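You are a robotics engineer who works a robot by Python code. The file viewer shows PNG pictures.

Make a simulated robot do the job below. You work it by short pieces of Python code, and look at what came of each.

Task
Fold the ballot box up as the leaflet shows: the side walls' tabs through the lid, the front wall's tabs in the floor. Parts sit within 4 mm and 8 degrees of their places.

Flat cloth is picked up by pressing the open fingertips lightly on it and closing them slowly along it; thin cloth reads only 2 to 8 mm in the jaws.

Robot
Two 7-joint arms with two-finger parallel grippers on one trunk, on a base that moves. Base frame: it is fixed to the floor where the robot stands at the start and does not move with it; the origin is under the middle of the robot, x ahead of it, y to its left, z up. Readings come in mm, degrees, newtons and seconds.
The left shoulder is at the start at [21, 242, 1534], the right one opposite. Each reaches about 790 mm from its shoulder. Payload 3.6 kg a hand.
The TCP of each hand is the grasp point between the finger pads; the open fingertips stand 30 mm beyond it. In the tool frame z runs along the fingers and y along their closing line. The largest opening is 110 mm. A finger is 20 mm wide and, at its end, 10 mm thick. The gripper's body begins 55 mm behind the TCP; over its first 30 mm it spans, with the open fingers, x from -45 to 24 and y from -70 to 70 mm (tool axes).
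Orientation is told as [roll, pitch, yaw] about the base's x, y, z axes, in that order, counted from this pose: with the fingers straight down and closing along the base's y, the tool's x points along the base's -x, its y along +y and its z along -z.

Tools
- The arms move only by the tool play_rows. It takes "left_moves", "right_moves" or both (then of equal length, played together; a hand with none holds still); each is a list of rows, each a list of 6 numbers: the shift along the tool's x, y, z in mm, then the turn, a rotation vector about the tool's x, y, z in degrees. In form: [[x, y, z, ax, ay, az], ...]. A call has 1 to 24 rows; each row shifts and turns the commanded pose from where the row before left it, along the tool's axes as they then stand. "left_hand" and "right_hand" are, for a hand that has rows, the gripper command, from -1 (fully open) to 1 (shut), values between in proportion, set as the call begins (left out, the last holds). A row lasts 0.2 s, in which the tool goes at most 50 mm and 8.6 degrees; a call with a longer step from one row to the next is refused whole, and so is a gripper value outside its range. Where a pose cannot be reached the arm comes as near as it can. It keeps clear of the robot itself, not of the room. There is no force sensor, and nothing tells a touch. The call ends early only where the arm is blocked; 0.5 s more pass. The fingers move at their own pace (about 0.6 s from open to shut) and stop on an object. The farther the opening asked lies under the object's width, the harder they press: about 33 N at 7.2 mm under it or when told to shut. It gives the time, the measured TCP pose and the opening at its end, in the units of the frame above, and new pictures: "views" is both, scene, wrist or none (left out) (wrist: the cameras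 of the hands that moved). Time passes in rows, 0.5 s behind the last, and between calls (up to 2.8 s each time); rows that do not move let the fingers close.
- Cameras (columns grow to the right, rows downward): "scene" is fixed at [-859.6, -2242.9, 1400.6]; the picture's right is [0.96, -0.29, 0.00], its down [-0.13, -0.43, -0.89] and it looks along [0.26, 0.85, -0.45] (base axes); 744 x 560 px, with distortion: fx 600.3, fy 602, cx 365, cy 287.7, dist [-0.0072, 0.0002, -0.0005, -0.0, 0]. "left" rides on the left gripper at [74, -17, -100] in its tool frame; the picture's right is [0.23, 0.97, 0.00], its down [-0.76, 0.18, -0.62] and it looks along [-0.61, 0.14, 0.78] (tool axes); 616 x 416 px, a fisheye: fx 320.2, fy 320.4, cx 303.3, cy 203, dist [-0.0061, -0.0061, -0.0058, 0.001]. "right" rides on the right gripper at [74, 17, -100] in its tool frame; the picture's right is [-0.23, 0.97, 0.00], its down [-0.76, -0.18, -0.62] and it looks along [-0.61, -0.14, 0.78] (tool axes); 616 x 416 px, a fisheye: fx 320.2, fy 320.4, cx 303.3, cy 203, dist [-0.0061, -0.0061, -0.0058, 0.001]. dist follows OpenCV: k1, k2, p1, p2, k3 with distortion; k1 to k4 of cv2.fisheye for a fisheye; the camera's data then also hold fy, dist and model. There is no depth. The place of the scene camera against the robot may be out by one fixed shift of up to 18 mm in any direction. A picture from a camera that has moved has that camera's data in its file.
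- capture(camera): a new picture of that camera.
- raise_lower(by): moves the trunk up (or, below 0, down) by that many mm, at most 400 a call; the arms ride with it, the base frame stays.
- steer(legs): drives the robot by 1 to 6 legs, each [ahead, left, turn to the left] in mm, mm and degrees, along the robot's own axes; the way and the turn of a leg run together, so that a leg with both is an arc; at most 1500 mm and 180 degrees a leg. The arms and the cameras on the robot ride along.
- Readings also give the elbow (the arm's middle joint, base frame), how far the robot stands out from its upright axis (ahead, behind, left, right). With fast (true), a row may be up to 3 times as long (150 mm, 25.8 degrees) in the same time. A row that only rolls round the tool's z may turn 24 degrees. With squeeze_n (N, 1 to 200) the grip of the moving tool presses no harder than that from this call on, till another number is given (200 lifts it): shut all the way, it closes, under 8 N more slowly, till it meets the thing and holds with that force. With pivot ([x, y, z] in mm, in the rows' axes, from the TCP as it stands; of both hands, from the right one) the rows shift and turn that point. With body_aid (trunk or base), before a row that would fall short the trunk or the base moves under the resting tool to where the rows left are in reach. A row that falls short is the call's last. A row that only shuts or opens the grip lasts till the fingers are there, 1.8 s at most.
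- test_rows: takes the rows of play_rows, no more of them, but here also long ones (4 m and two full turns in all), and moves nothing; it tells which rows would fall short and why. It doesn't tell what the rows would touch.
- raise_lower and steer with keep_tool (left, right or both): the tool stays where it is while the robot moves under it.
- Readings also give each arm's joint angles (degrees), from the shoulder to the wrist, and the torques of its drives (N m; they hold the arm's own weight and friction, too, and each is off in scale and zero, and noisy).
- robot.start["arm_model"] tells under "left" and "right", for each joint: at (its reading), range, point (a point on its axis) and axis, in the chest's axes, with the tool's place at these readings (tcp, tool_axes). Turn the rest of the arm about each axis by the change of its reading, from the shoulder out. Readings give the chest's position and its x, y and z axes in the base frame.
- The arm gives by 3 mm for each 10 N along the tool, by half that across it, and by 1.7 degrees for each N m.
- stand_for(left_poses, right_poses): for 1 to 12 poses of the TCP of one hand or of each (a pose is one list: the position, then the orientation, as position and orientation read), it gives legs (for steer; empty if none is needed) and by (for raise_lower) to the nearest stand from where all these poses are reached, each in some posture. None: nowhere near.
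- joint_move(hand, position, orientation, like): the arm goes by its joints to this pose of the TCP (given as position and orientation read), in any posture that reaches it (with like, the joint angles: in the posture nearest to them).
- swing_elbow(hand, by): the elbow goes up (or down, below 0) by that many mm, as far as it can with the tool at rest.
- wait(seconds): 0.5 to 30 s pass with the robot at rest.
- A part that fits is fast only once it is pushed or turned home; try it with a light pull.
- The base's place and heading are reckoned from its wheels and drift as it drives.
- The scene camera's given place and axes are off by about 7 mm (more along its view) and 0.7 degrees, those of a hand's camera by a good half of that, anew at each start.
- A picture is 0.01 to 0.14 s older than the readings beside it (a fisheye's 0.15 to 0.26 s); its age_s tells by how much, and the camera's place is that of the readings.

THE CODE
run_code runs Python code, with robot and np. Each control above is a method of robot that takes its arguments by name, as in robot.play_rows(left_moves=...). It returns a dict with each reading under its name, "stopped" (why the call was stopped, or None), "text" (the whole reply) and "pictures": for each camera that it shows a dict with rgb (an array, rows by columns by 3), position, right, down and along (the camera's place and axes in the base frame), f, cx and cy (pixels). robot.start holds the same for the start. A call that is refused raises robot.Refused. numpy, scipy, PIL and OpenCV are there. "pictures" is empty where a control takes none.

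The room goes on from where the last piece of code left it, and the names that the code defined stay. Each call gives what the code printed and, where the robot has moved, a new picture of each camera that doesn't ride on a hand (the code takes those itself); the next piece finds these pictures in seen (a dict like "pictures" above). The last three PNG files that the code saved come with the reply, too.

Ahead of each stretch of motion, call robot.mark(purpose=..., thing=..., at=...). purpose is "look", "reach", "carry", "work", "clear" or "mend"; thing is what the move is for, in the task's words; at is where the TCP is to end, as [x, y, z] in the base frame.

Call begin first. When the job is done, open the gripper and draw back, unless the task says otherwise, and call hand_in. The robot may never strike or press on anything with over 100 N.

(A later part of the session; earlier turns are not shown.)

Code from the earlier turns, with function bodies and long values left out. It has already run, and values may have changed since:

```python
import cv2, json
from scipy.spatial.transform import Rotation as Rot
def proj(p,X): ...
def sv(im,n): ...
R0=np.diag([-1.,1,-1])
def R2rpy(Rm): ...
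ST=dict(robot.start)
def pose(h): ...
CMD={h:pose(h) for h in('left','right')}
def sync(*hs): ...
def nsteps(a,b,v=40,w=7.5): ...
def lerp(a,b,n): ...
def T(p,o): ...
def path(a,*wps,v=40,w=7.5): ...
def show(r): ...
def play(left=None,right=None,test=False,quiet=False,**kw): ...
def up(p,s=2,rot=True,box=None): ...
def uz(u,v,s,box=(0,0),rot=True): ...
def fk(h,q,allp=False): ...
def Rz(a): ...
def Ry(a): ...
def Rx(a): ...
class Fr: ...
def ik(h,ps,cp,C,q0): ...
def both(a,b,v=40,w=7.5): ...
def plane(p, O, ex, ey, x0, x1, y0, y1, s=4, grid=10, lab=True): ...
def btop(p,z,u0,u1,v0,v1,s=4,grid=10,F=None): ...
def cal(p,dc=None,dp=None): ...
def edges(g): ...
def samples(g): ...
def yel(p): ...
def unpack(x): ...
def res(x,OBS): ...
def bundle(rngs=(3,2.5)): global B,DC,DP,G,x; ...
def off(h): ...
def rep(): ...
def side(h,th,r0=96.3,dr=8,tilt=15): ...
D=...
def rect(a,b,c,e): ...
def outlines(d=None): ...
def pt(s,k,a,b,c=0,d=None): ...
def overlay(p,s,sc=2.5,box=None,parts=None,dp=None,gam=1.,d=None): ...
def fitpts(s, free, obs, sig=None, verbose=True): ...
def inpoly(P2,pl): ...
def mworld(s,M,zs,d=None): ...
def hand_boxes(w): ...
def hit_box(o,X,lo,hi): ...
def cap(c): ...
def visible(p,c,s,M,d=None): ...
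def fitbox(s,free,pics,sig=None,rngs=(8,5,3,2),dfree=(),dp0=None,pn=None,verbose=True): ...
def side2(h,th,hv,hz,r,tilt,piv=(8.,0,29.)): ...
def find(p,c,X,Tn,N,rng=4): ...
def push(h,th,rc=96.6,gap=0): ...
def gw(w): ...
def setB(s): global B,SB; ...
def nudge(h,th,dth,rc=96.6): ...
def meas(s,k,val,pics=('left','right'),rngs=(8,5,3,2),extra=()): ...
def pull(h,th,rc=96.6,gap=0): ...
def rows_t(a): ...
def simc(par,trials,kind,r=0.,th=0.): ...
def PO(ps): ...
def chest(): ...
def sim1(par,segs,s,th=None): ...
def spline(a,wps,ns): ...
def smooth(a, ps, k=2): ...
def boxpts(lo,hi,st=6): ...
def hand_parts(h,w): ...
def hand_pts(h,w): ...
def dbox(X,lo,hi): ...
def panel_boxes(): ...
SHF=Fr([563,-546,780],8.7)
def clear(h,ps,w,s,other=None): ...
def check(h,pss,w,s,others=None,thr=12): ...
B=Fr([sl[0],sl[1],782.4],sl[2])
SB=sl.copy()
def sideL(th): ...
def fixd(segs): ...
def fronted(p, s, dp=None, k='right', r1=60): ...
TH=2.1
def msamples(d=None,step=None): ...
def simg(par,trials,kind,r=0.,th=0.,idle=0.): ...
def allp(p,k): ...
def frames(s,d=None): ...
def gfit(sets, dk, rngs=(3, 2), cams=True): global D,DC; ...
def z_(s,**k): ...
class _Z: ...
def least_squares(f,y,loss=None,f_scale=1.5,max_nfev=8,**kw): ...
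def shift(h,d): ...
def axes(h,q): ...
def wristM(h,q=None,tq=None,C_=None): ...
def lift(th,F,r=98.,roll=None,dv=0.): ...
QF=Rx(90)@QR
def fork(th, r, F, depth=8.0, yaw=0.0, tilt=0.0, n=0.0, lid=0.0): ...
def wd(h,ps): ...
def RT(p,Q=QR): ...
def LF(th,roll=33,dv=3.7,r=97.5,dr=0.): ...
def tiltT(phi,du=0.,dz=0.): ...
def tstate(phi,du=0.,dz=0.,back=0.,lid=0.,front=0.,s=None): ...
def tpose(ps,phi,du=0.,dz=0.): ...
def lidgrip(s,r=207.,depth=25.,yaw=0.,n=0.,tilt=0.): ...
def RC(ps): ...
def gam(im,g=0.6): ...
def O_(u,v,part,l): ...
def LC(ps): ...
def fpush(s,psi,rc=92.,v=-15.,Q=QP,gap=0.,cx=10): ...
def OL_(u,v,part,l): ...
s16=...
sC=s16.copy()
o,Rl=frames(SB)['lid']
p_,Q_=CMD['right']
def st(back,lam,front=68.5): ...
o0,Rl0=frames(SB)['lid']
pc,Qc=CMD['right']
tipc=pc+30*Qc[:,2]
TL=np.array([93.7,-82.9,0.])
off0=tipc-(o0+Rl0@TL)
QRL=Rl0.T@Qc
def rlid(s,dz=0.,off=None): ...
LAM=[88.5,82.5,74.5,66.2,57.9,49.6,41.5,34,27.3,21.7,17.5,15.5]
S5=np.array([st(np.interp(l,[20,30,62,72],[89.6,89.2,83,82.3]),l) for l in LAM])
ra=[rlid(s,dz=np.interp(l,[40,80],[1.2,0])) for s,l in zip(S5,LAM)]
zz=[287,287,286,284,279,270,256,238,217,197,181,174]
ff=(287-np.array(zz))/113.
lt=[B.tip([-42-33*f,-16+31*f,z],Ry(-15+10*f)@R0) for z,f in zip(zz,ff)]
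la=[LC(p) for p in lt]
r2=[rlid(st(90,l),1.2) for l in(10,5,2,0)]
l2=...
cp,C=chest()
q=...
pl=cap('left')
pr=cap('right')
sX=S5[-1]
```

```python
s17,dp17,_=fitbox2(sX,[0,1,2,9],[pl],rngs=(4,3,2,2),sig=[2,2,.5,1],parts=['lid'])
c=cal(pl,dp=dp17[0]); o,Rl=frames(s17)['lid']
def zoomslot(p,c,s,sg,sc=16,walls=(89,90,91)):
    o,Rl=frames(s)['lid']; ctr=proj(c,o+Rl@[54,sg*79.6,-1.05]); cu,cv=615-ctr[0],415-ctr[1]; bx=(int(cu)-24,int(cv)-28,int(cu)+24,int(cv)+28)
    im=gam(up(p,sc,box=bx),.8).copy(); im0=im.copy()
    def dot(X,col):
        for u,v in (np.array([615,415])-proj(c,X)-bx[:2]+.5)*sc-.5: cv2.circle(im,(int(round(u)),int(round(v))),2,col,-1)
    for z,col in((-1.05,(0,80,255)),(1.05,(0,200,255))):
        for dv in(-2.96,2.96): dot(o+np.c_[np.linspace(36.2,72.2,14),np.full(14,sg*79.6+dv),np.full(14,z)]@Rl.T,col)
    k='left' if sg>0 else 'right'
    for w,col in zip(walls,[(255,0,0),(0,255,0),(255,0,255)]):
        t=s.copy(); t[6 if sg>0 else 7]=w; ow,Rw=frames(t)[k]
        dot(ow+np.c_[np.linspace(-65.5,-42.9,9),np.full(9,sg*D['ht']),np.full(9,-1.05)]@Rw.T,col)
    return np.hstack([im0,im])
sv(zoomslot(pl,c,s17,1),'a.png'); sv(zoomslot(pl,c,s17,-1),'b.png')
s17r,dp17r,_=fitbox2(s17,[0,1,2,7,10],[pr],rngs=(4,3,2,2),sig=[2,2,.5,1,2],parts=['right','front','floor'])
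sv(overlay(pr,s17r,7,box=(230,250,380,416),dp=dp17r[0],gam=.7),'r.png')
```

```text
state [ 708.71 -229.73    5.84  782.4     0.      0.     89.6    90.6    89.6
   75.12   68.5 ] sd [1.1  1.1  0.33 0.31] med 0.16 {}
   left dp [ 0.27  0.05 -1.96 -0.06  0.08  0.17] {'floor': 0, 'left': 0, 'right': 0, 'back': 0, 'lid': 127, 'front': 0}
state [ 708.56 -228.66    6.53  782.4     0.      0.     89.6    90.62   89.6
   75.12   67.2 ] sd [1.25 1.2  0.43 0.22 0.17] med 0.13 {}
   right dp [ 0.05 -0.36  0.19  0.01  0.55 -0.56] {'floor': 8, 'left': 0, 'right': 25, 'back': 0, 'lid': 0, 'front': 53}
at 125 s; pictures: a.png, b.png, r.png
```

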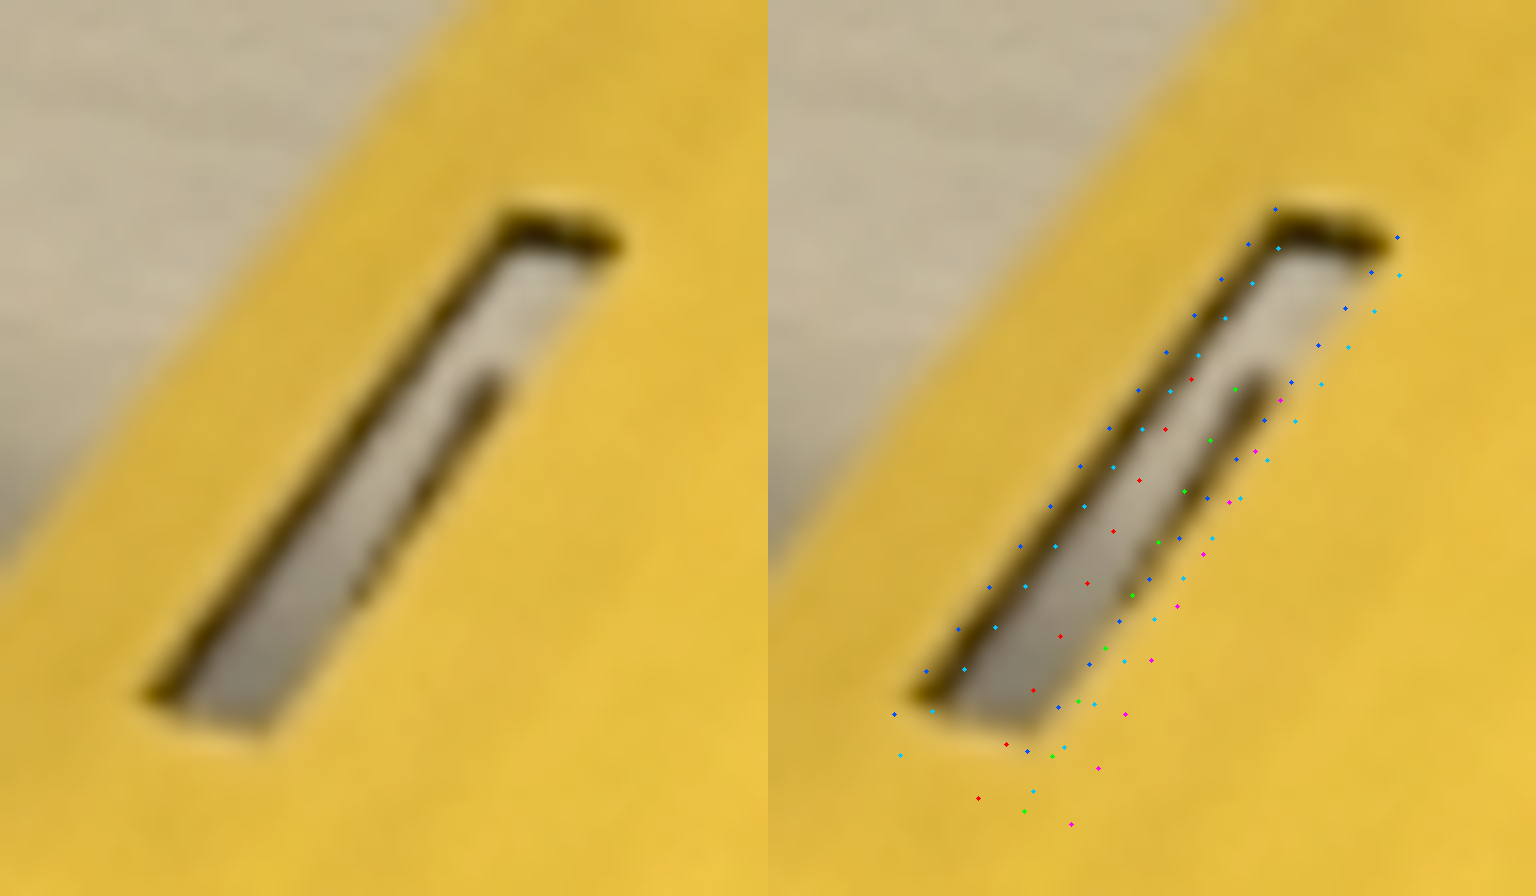

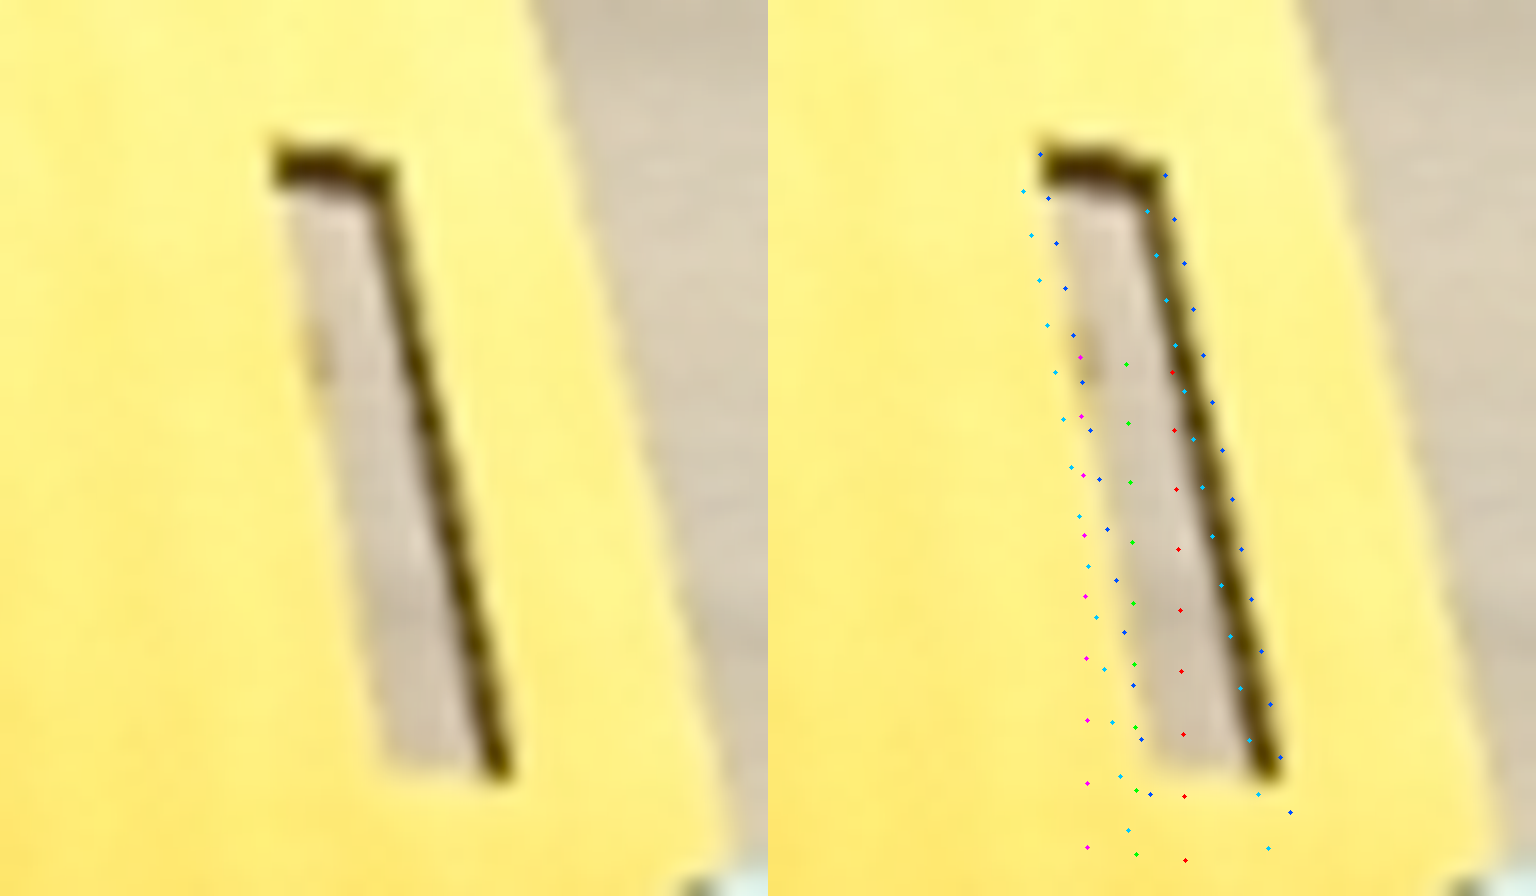

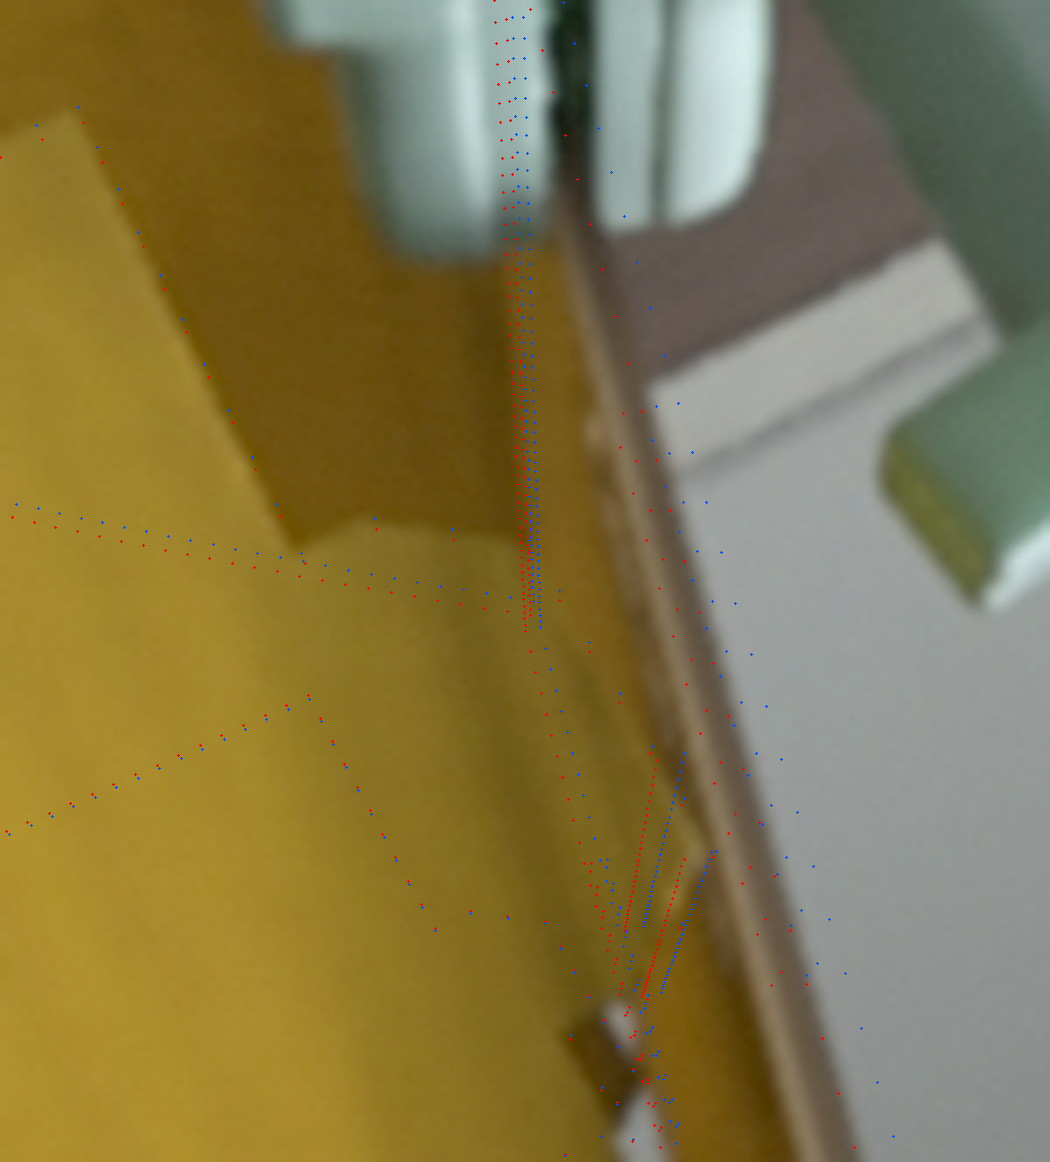

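```python
ps_=[cap('left') for _ in range(4)]; pm=dict(pl); pm['rgb']=np.mean([p['rgb'] for p in ps_+[pl]],0).astype(np.uint8)
ims=[]
for sg in(1,-1):
    im=plane(cal(pm,dp=dp17[0]),B.w([0,0,122.2])*[0,0,1]+np.r_[s17[:2],0],-Rz(s17[2])[:,1],Rz(s17[2])[:,0],-sg*79.6-8,-sg*79.6+8,-80,-28,18,2).astype(float)
    ims.append(im.astype(np.uint8))
    im0=plane(cal(pm,dp=dp17[0]),B.w([0,0,122.2])*[0,0,1]+np.r_[s17[:2],0],-Rz(s17[2])[:,1],Rz(s17[2])[:,0],-sg*79.6-8,-sg*79.6+8,-80,-28,18,0).astype(float)
    g_=im0.mean(2); lo,hi=(120,200) if sg<0 else (70,170); ims.append(np.repeat(np.clip((g_-lo)/(hi-lo)*255,0,255)[...,None],3,2).astype(np.uint8))
    for u in(-40,-44,-46,-49,-52,-56):
        r_=int((-28-u)*18); print(sg,u,g_[r_-6:r_+6,18*3:18*13:9].mean(0).round().astype(int).tolist())
print((np.arange(18*3,18*13,9)/18-8).tolist())
sv(np.hstack(ims),'t.png')
```

```text
1 -40 [115, 79, 45, 60, 106, 139, 159, 163, 160, 156, 153, 152, 151, 151, 150, 148, 147, 146, 147, 147]
1 -44 [63, 52, 72, 110, 139, 157, 147, 117, 74, 49, 49, 86, 130, 148, 152, 149, 146, 145, 146, 146]
1 -46 [35, 53, 95, 126, 144, 150, 142, 111, 75, 66, 81, 114, 141, 150, 147, 147, 146, 145, 144, 144]
1 -49 [54, 84, 122, 144, 144, 142, 127, 101, 60, 61, 106, 136, 147, 148, 146, 144, 144, 145, 144, 143]
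1 -52 [79, 107, 122, 128, 129, 127, 105, 81, 85, 113, 142, 149, 148, 145, 143, 144, 144, 144, 143, 143]
1 -56 [102, 112, 114, 113, 112, 110, 111, 118, 135, 146, 149, 150, 149, 148, 148, 148, 147, 146, 146, 145]
-1 -40 [202, 202, 201, 201, 202, 204, 202, 193, 180, 177, 181, 183, 185, 187, 196, 152, 91, 53, 86, 158]
-1 -44 [200, 199, 199, 198, 199, 200, 204, 189, 162, 152, 162, 179, 183, 186, 187, 187, 162, 121, 62, 67]
-1 -46 [202, 201, 200, 200, 199, 200, 202, 199, 191, 183, 177, 177, 178, 180, 182, 188, 176, 138, 85, 58]
-1 -49 [201, 201, 200, 200, 200, 200, 201, 203, 205, 205, 190, 175, 177, 179, 181, 183, 189, 176, 144, 87]
-1 -52 [201, 202, 202, 201, 200, 199, 199, 199, 201, 202, 200, 188, 175, 174, 177, 179, 181, 187, 181, 154]
-1 -56 [199, 199, 199, 200, 199, 198, 197, 197, 197, 198, 202, 192, 177, 171, 169, 171, 172, 174, 177, 179]
[-5.0, -4.5, -4.0, -3.5, -3.0, -2.5, -2.0, -1.5, -1.0, -0.5, 0.0, 0.5, 1.0, 1.5, 2.0, 2.5, 3.0, 3.5, 4.0, 4.5]
at 125 s; pictures: t.png
```

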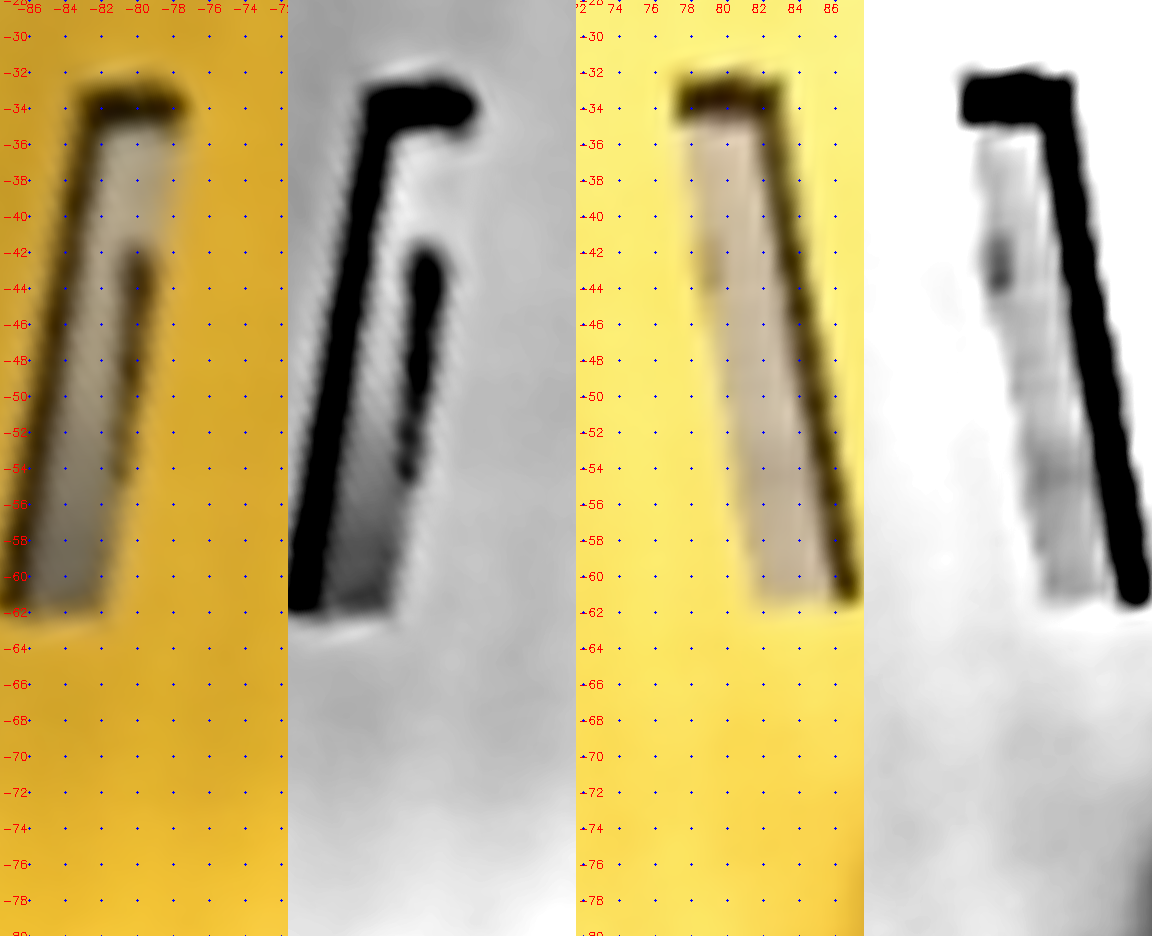

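```python
sC=SB.copy(); sC[:3]=708.9,-229.4,6.1; sC[10]=67.5; sOld=SB.copy()
LAM2=[13.8,11,8,5.3,3.4,2.6,2.6]
S6=np.array([st(np.interp(l,[5,14],[90,89.6]),l,67.5) for l in LAM2]); ra=[rlid(s,1.2) for s in S6]
lt=[B.tip([-90,14,174],Ry(-5)@R0),B.tip([-121,11,166],Ry(-6)@R0),B.tip([-149,8,143],Ry(-7)@R0),B.tip([-165,4,108],Ry(-8)@R0),B.tip([-170,1,74],Ry(-9)@R0),B.tip([-168,0,50],Ry(-10)@R0),fpush(S6[-1],67.5,88,0,Ry(-11)@R0,gap=6,cx=-10)]
print(B.inv(lt[-1])[0]); check('left',lt,0,S6,('right',ra,2),thr=16)
OLv=np.array([-.3,1,-2.5]); la=[LC(p) for p in lt]
play(la,ra,test=True)
robot.mark(purpose='work',thing='lid (over the side walls\' tabs)',at=ra[-1][0].round().tolist())
r=play(la,ra,quiet=True); rep(); print(ST['t'],wristM('right'))
pl=cap('left'); pr=cap('right'); sX=S6[-1]
sv(overlay(pl,sX,3,gam=.8),'l.png'); sv(overlay(pr,sX,3,gam=.7),'r.png'); sv(up(cap('scene'),5,False,(500,40,720,200)),'s.png')
```

```text
[-162.63   -0.     39.09]
left 5 [-168.    0.   50.] {'front': (15.4, 'f-')}
left 6 [-163.   -0.   39.] {'front': (6.0, 'f-')}
left hand would fall short: row 5 (row 5: the arm would meet the robot's body; short by 28.0 mm and 1.0 degrees; another posture of the arm reaches the last pose; with body_aid the robot looks for a place from which the rows are in reach)
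t: 126.7
left_position: [538.4, -242.3, 921.7]
left_orientation: [-0.2, -7.9, 6.2]
left_grip_width: 0.2
left_joint angles: [93.6, 15.2, -87.3, 129.9, 118.9, -121.8, 154.3]
left_joint torques: [10.84, -0.79, 6.67, 0.22, -0.12, -0.04, -0.16]
left_elbow: [571.5, 39.5, 1084.9]
left hand out of reach, approached as far as the arm can: row 5 (row 5: the arm would meet the robot's body; short by 34.0 mm and 1.0 degrees)
right_position: [629.6, -353.2, 919.9]
right_orientation: [-94.0, -4.9, -173.2]
right_grip_width: 1.8
right_joint angles: [14.5, -2.4, 10.8, 111.7, 137.2, -122.2, -107.9]
right_joint torques: [5.9, 1.43, -0.34, 4.17, -0.3, -0.12, -0.36]
right_elbow: [375.6, -524.7, 816.9]
left joints allow a turn about the tool's z of: [350.0, -20.0]
right joints allow a turn about the tool's z of: [340.0, -30.0]
trunk travel left (down, up): [-245.0, 518.0]
robot x, y, heading: [209.4, -304.1, 7.3]
stands out: [506.0, 321.0, 359.0, 343.0]
chest position: [282.9, -297.3, 1129.8]
chest axes: [[0.9717, 0.1223, -0.2021], [-0.1249, 0.9922, 0.0], [0.2006, 0.0252, 0.9794]]
stopped in row 6 (right hand): the arm was blocked; the commanded pose is now the measured one
  left tip [-167.36    5.46  109.58] [-0.2 -7.9  0.1] cmd [-167.36    5.46  109.58] [-0.2 -7.9  0.1] w 0.2 tq [10.84, -0.79, 6.67, 0.22, -0.12, -0.04, -0.16]
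  right tip [-92.77 -84.48 139.59] [ -94.    -4.9 -179.3] cmd [-92.77 -84.48 139.59] [ -94.    -4.9 -179.3] w 1.8 tq [5.9, 1.43, -0.34, 4.17, -0.3, -0.12, -0.36]
126.7 [-0.15 -0.32 -0.55]
at 127 s; pictures: scene, l.png, r.png, s.png
```

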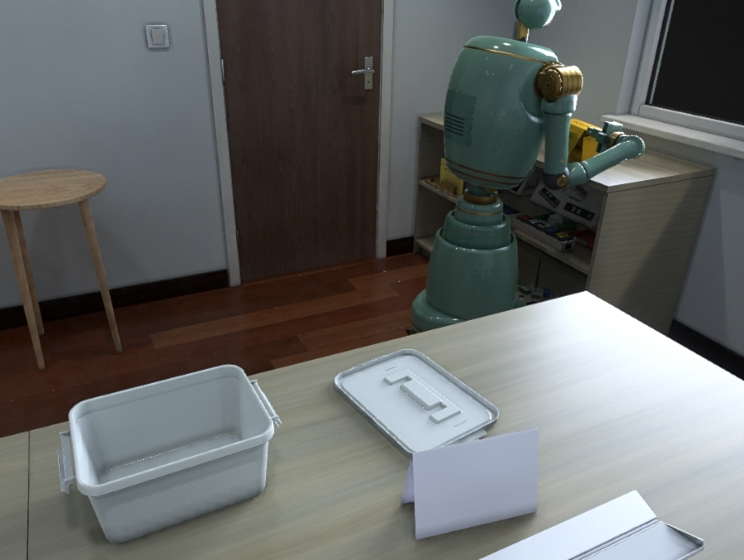

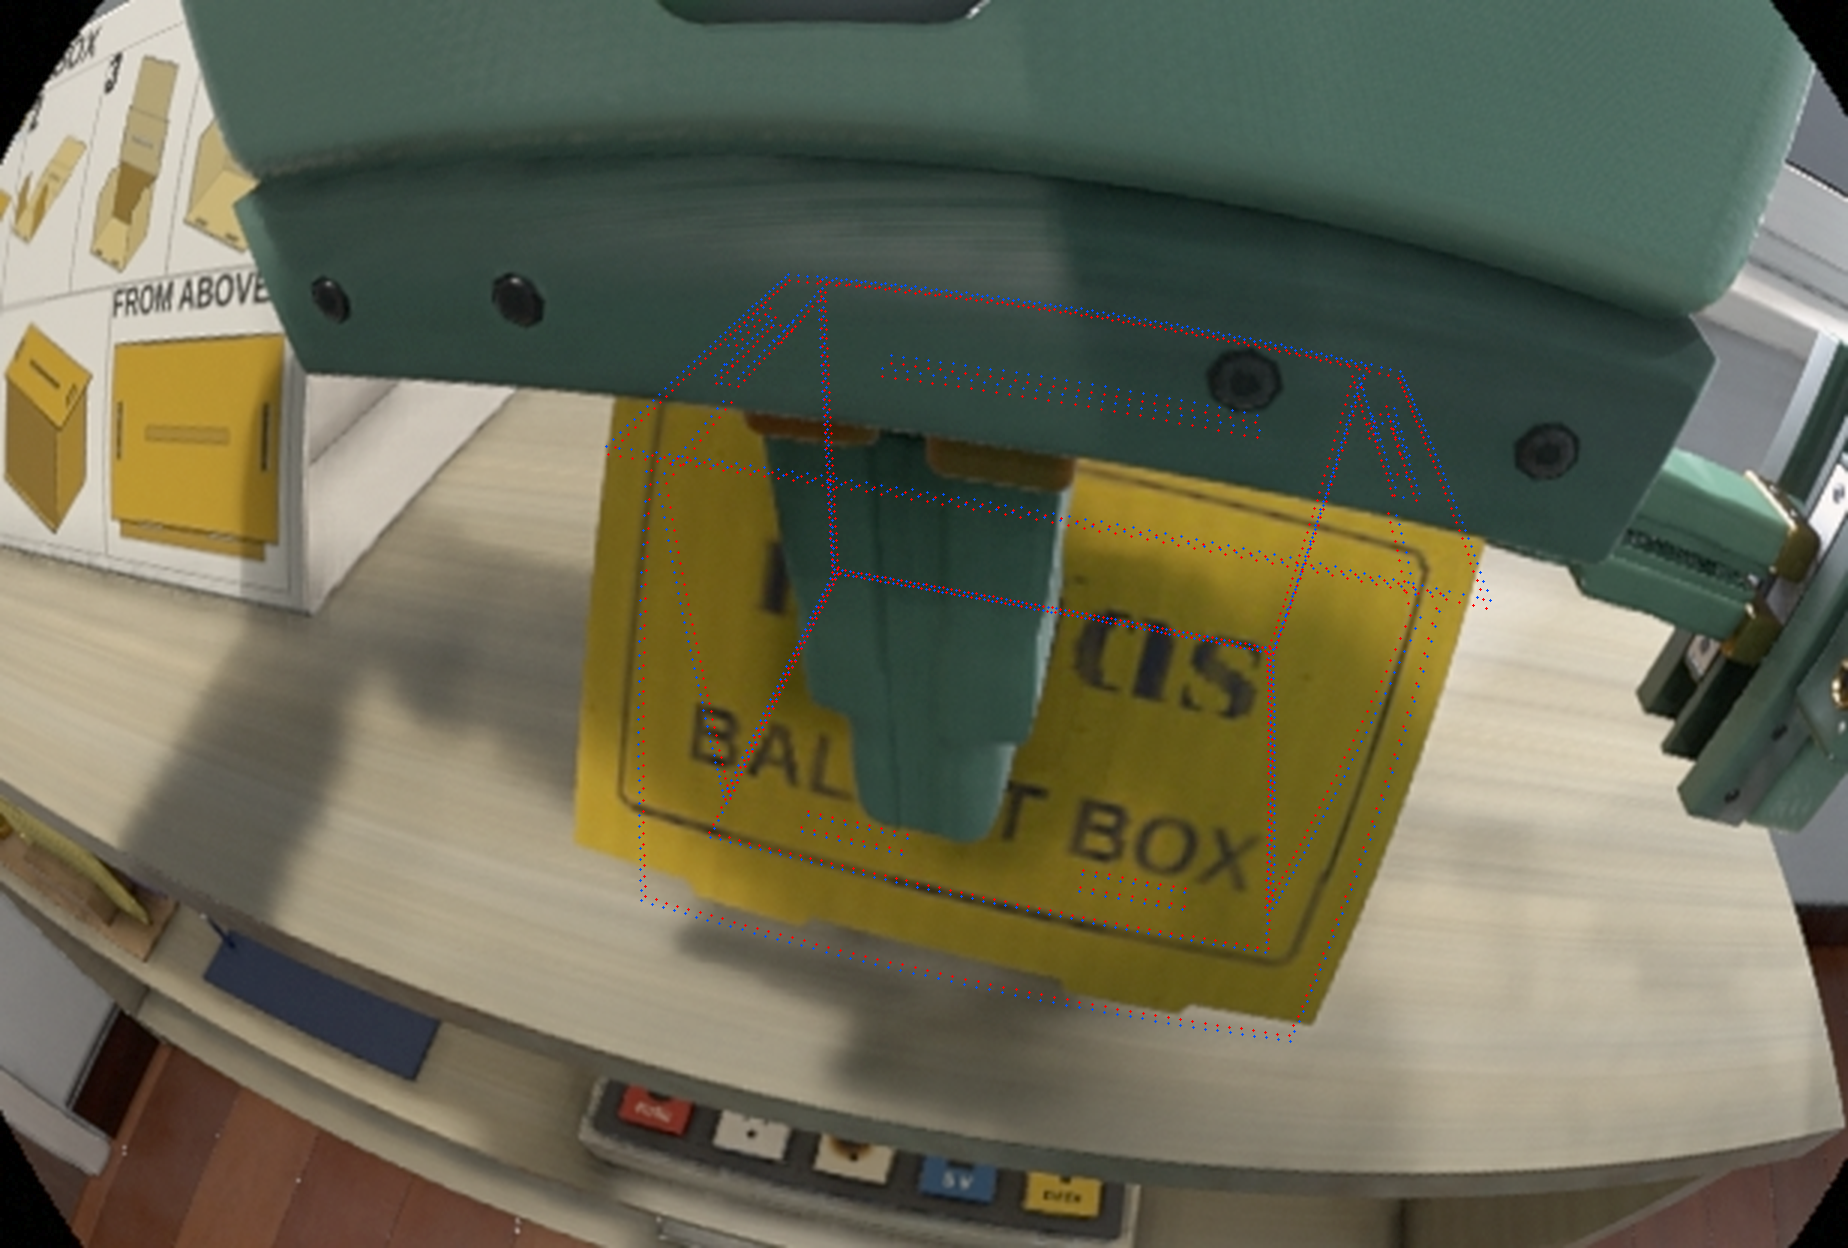

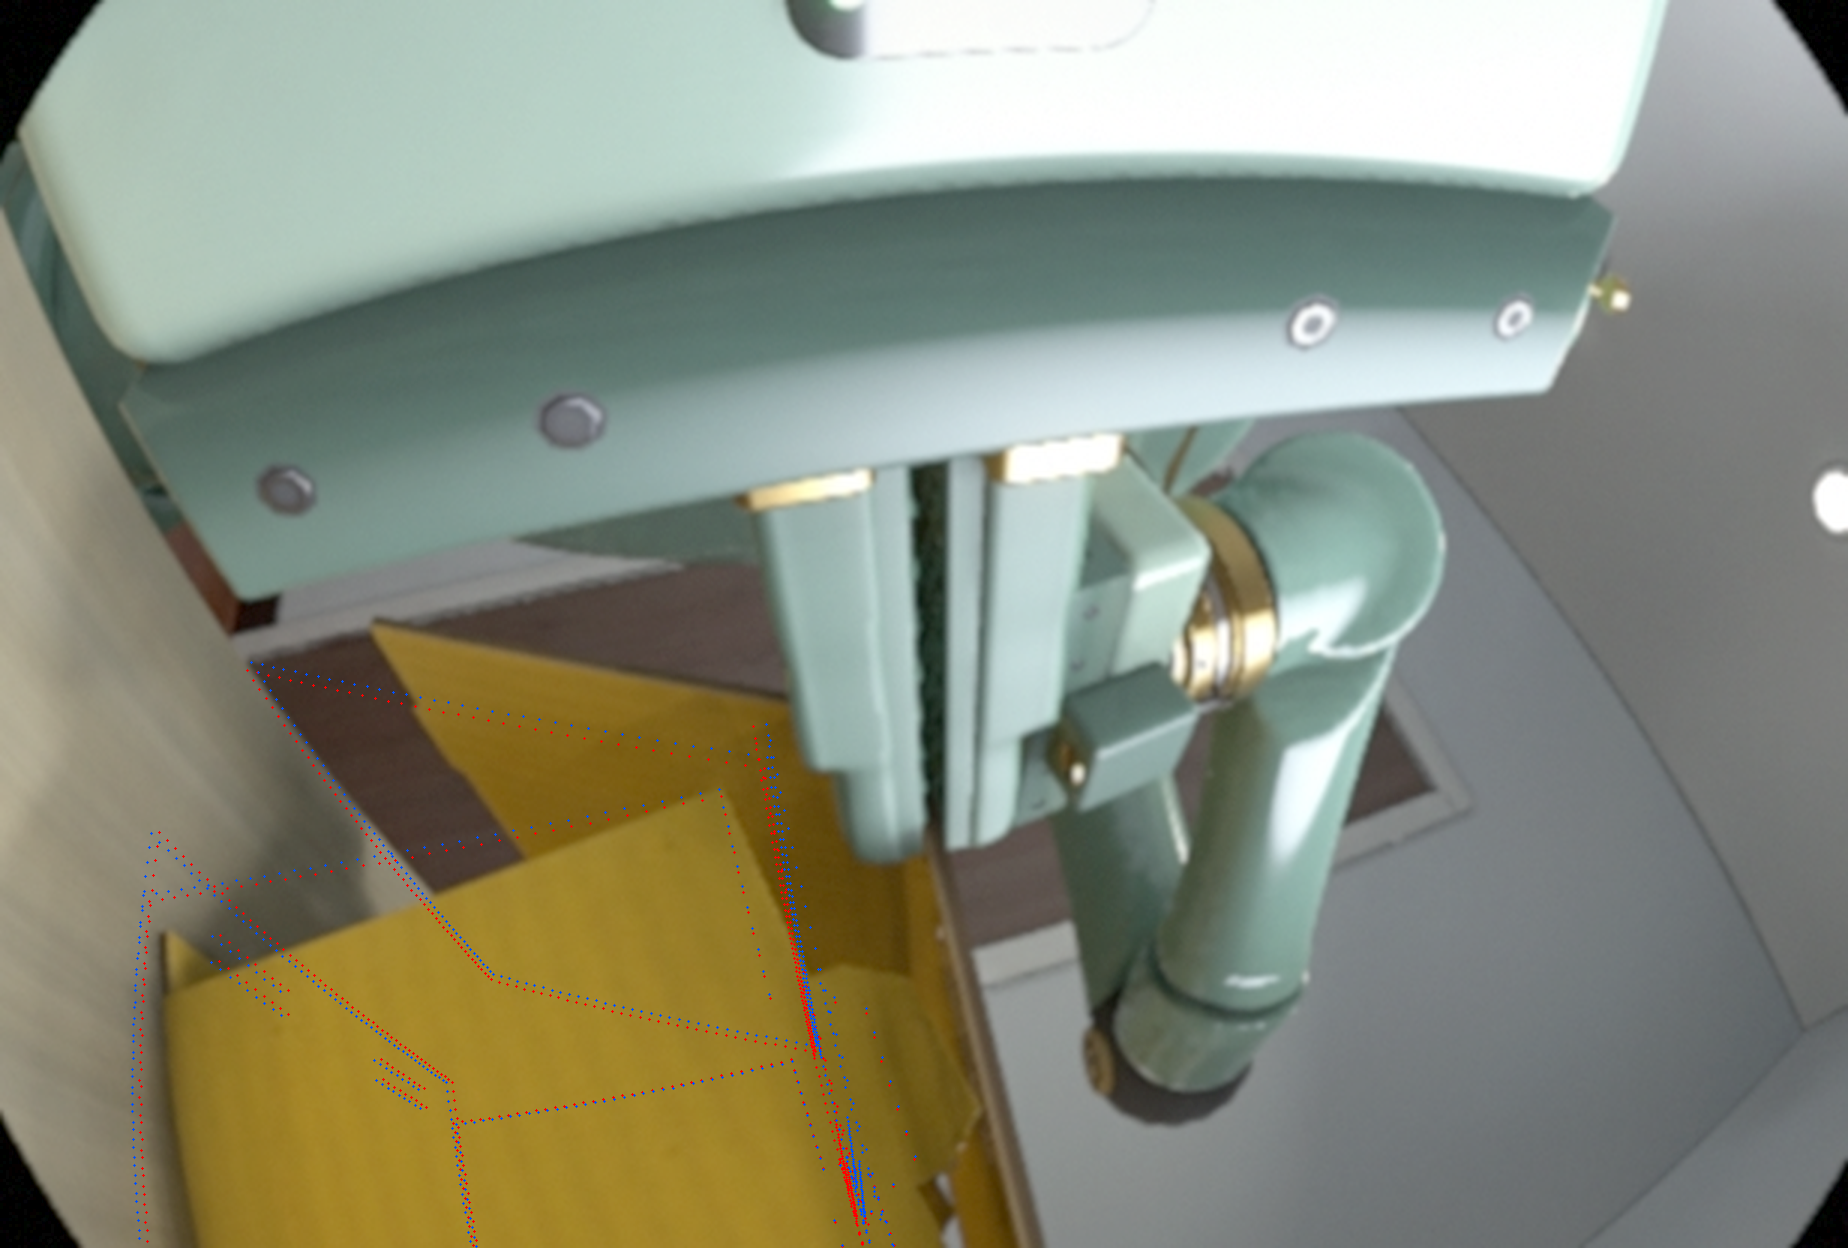

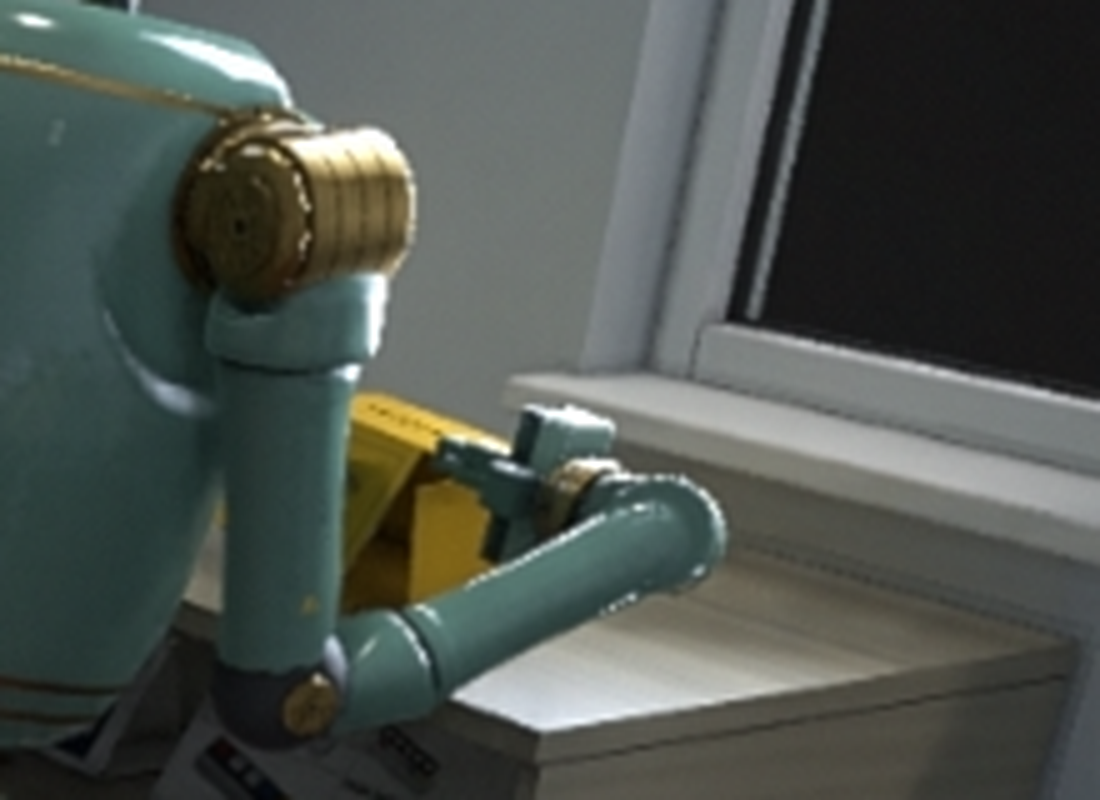

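```python
p_,Q_=pose('right'); print('tool z',B.R.T@Q_[:,2],'tool x',B.R.T@Q_[:,0])
# box as rigidly carried with the hand from the earlier state
pR0=rlid(S5[-1],1.2); dR=Q_@pR0[1].T
def carried(s,dR,p0,p1):
    o,Rf=frames(s)['floor']; o=o+Rf@[0,0,TH/2]; o2=p1+dR@(o-p0); R2=dR@Rf; e=Rot.from_matrix(R2).as_euler('ZYX',degrees=True); t=s.copy(); t[[0,1,3]]=o2; t[2],t[5],t[4]=e; return t
sX=carried(s17,dR,pR0[0]+B.R@[-1.6,-.6,.7],p_); sX[10]=67.3; print(sX)
pl=cap('left'); pr=cap('right')
s18,dp18,_=fitbox2(sX,[0,1,2,3,4,5,10],[pl],rngs=(25,15,8,4,3,2),sig=[5,5,3,5,5,5,1],parts=['front'])
sv(overlay(pl,s18,2,dp=dp18[0],gam=.8),'l.png'); sv(overlay(pr,sX,3,gam=.7),'r.png'); sv(gam(up(pr,9,box=(250,270,380,416)),.6),'z.png')
```

```text
tool z [-0.01  1.    0.07] tool x [ 1.    0.01 -0.09]
[ 727.8  -218.12    5.45  808.33    4.21  -10.24   89.6    90.6    89.6
   75.12   67.3 ]
state [ 724.18 -220.59    5.95  805.25    3.76   -9.26   89.6    90.6    89.6
   75.12   66.67] sd [2.25 1.8  0.41 2.32 0.35 0.95 0.92] med 0.16 {}
   left dp [ 0.17  0.13  0.11  0.02 -0.06  0.03] {'floor': 0, 'left': 0, 'right': 0, 'back': 0, 'lid': 0, 'front': 96}
at 127 s; pictures: l.png, r.png, z.png
```

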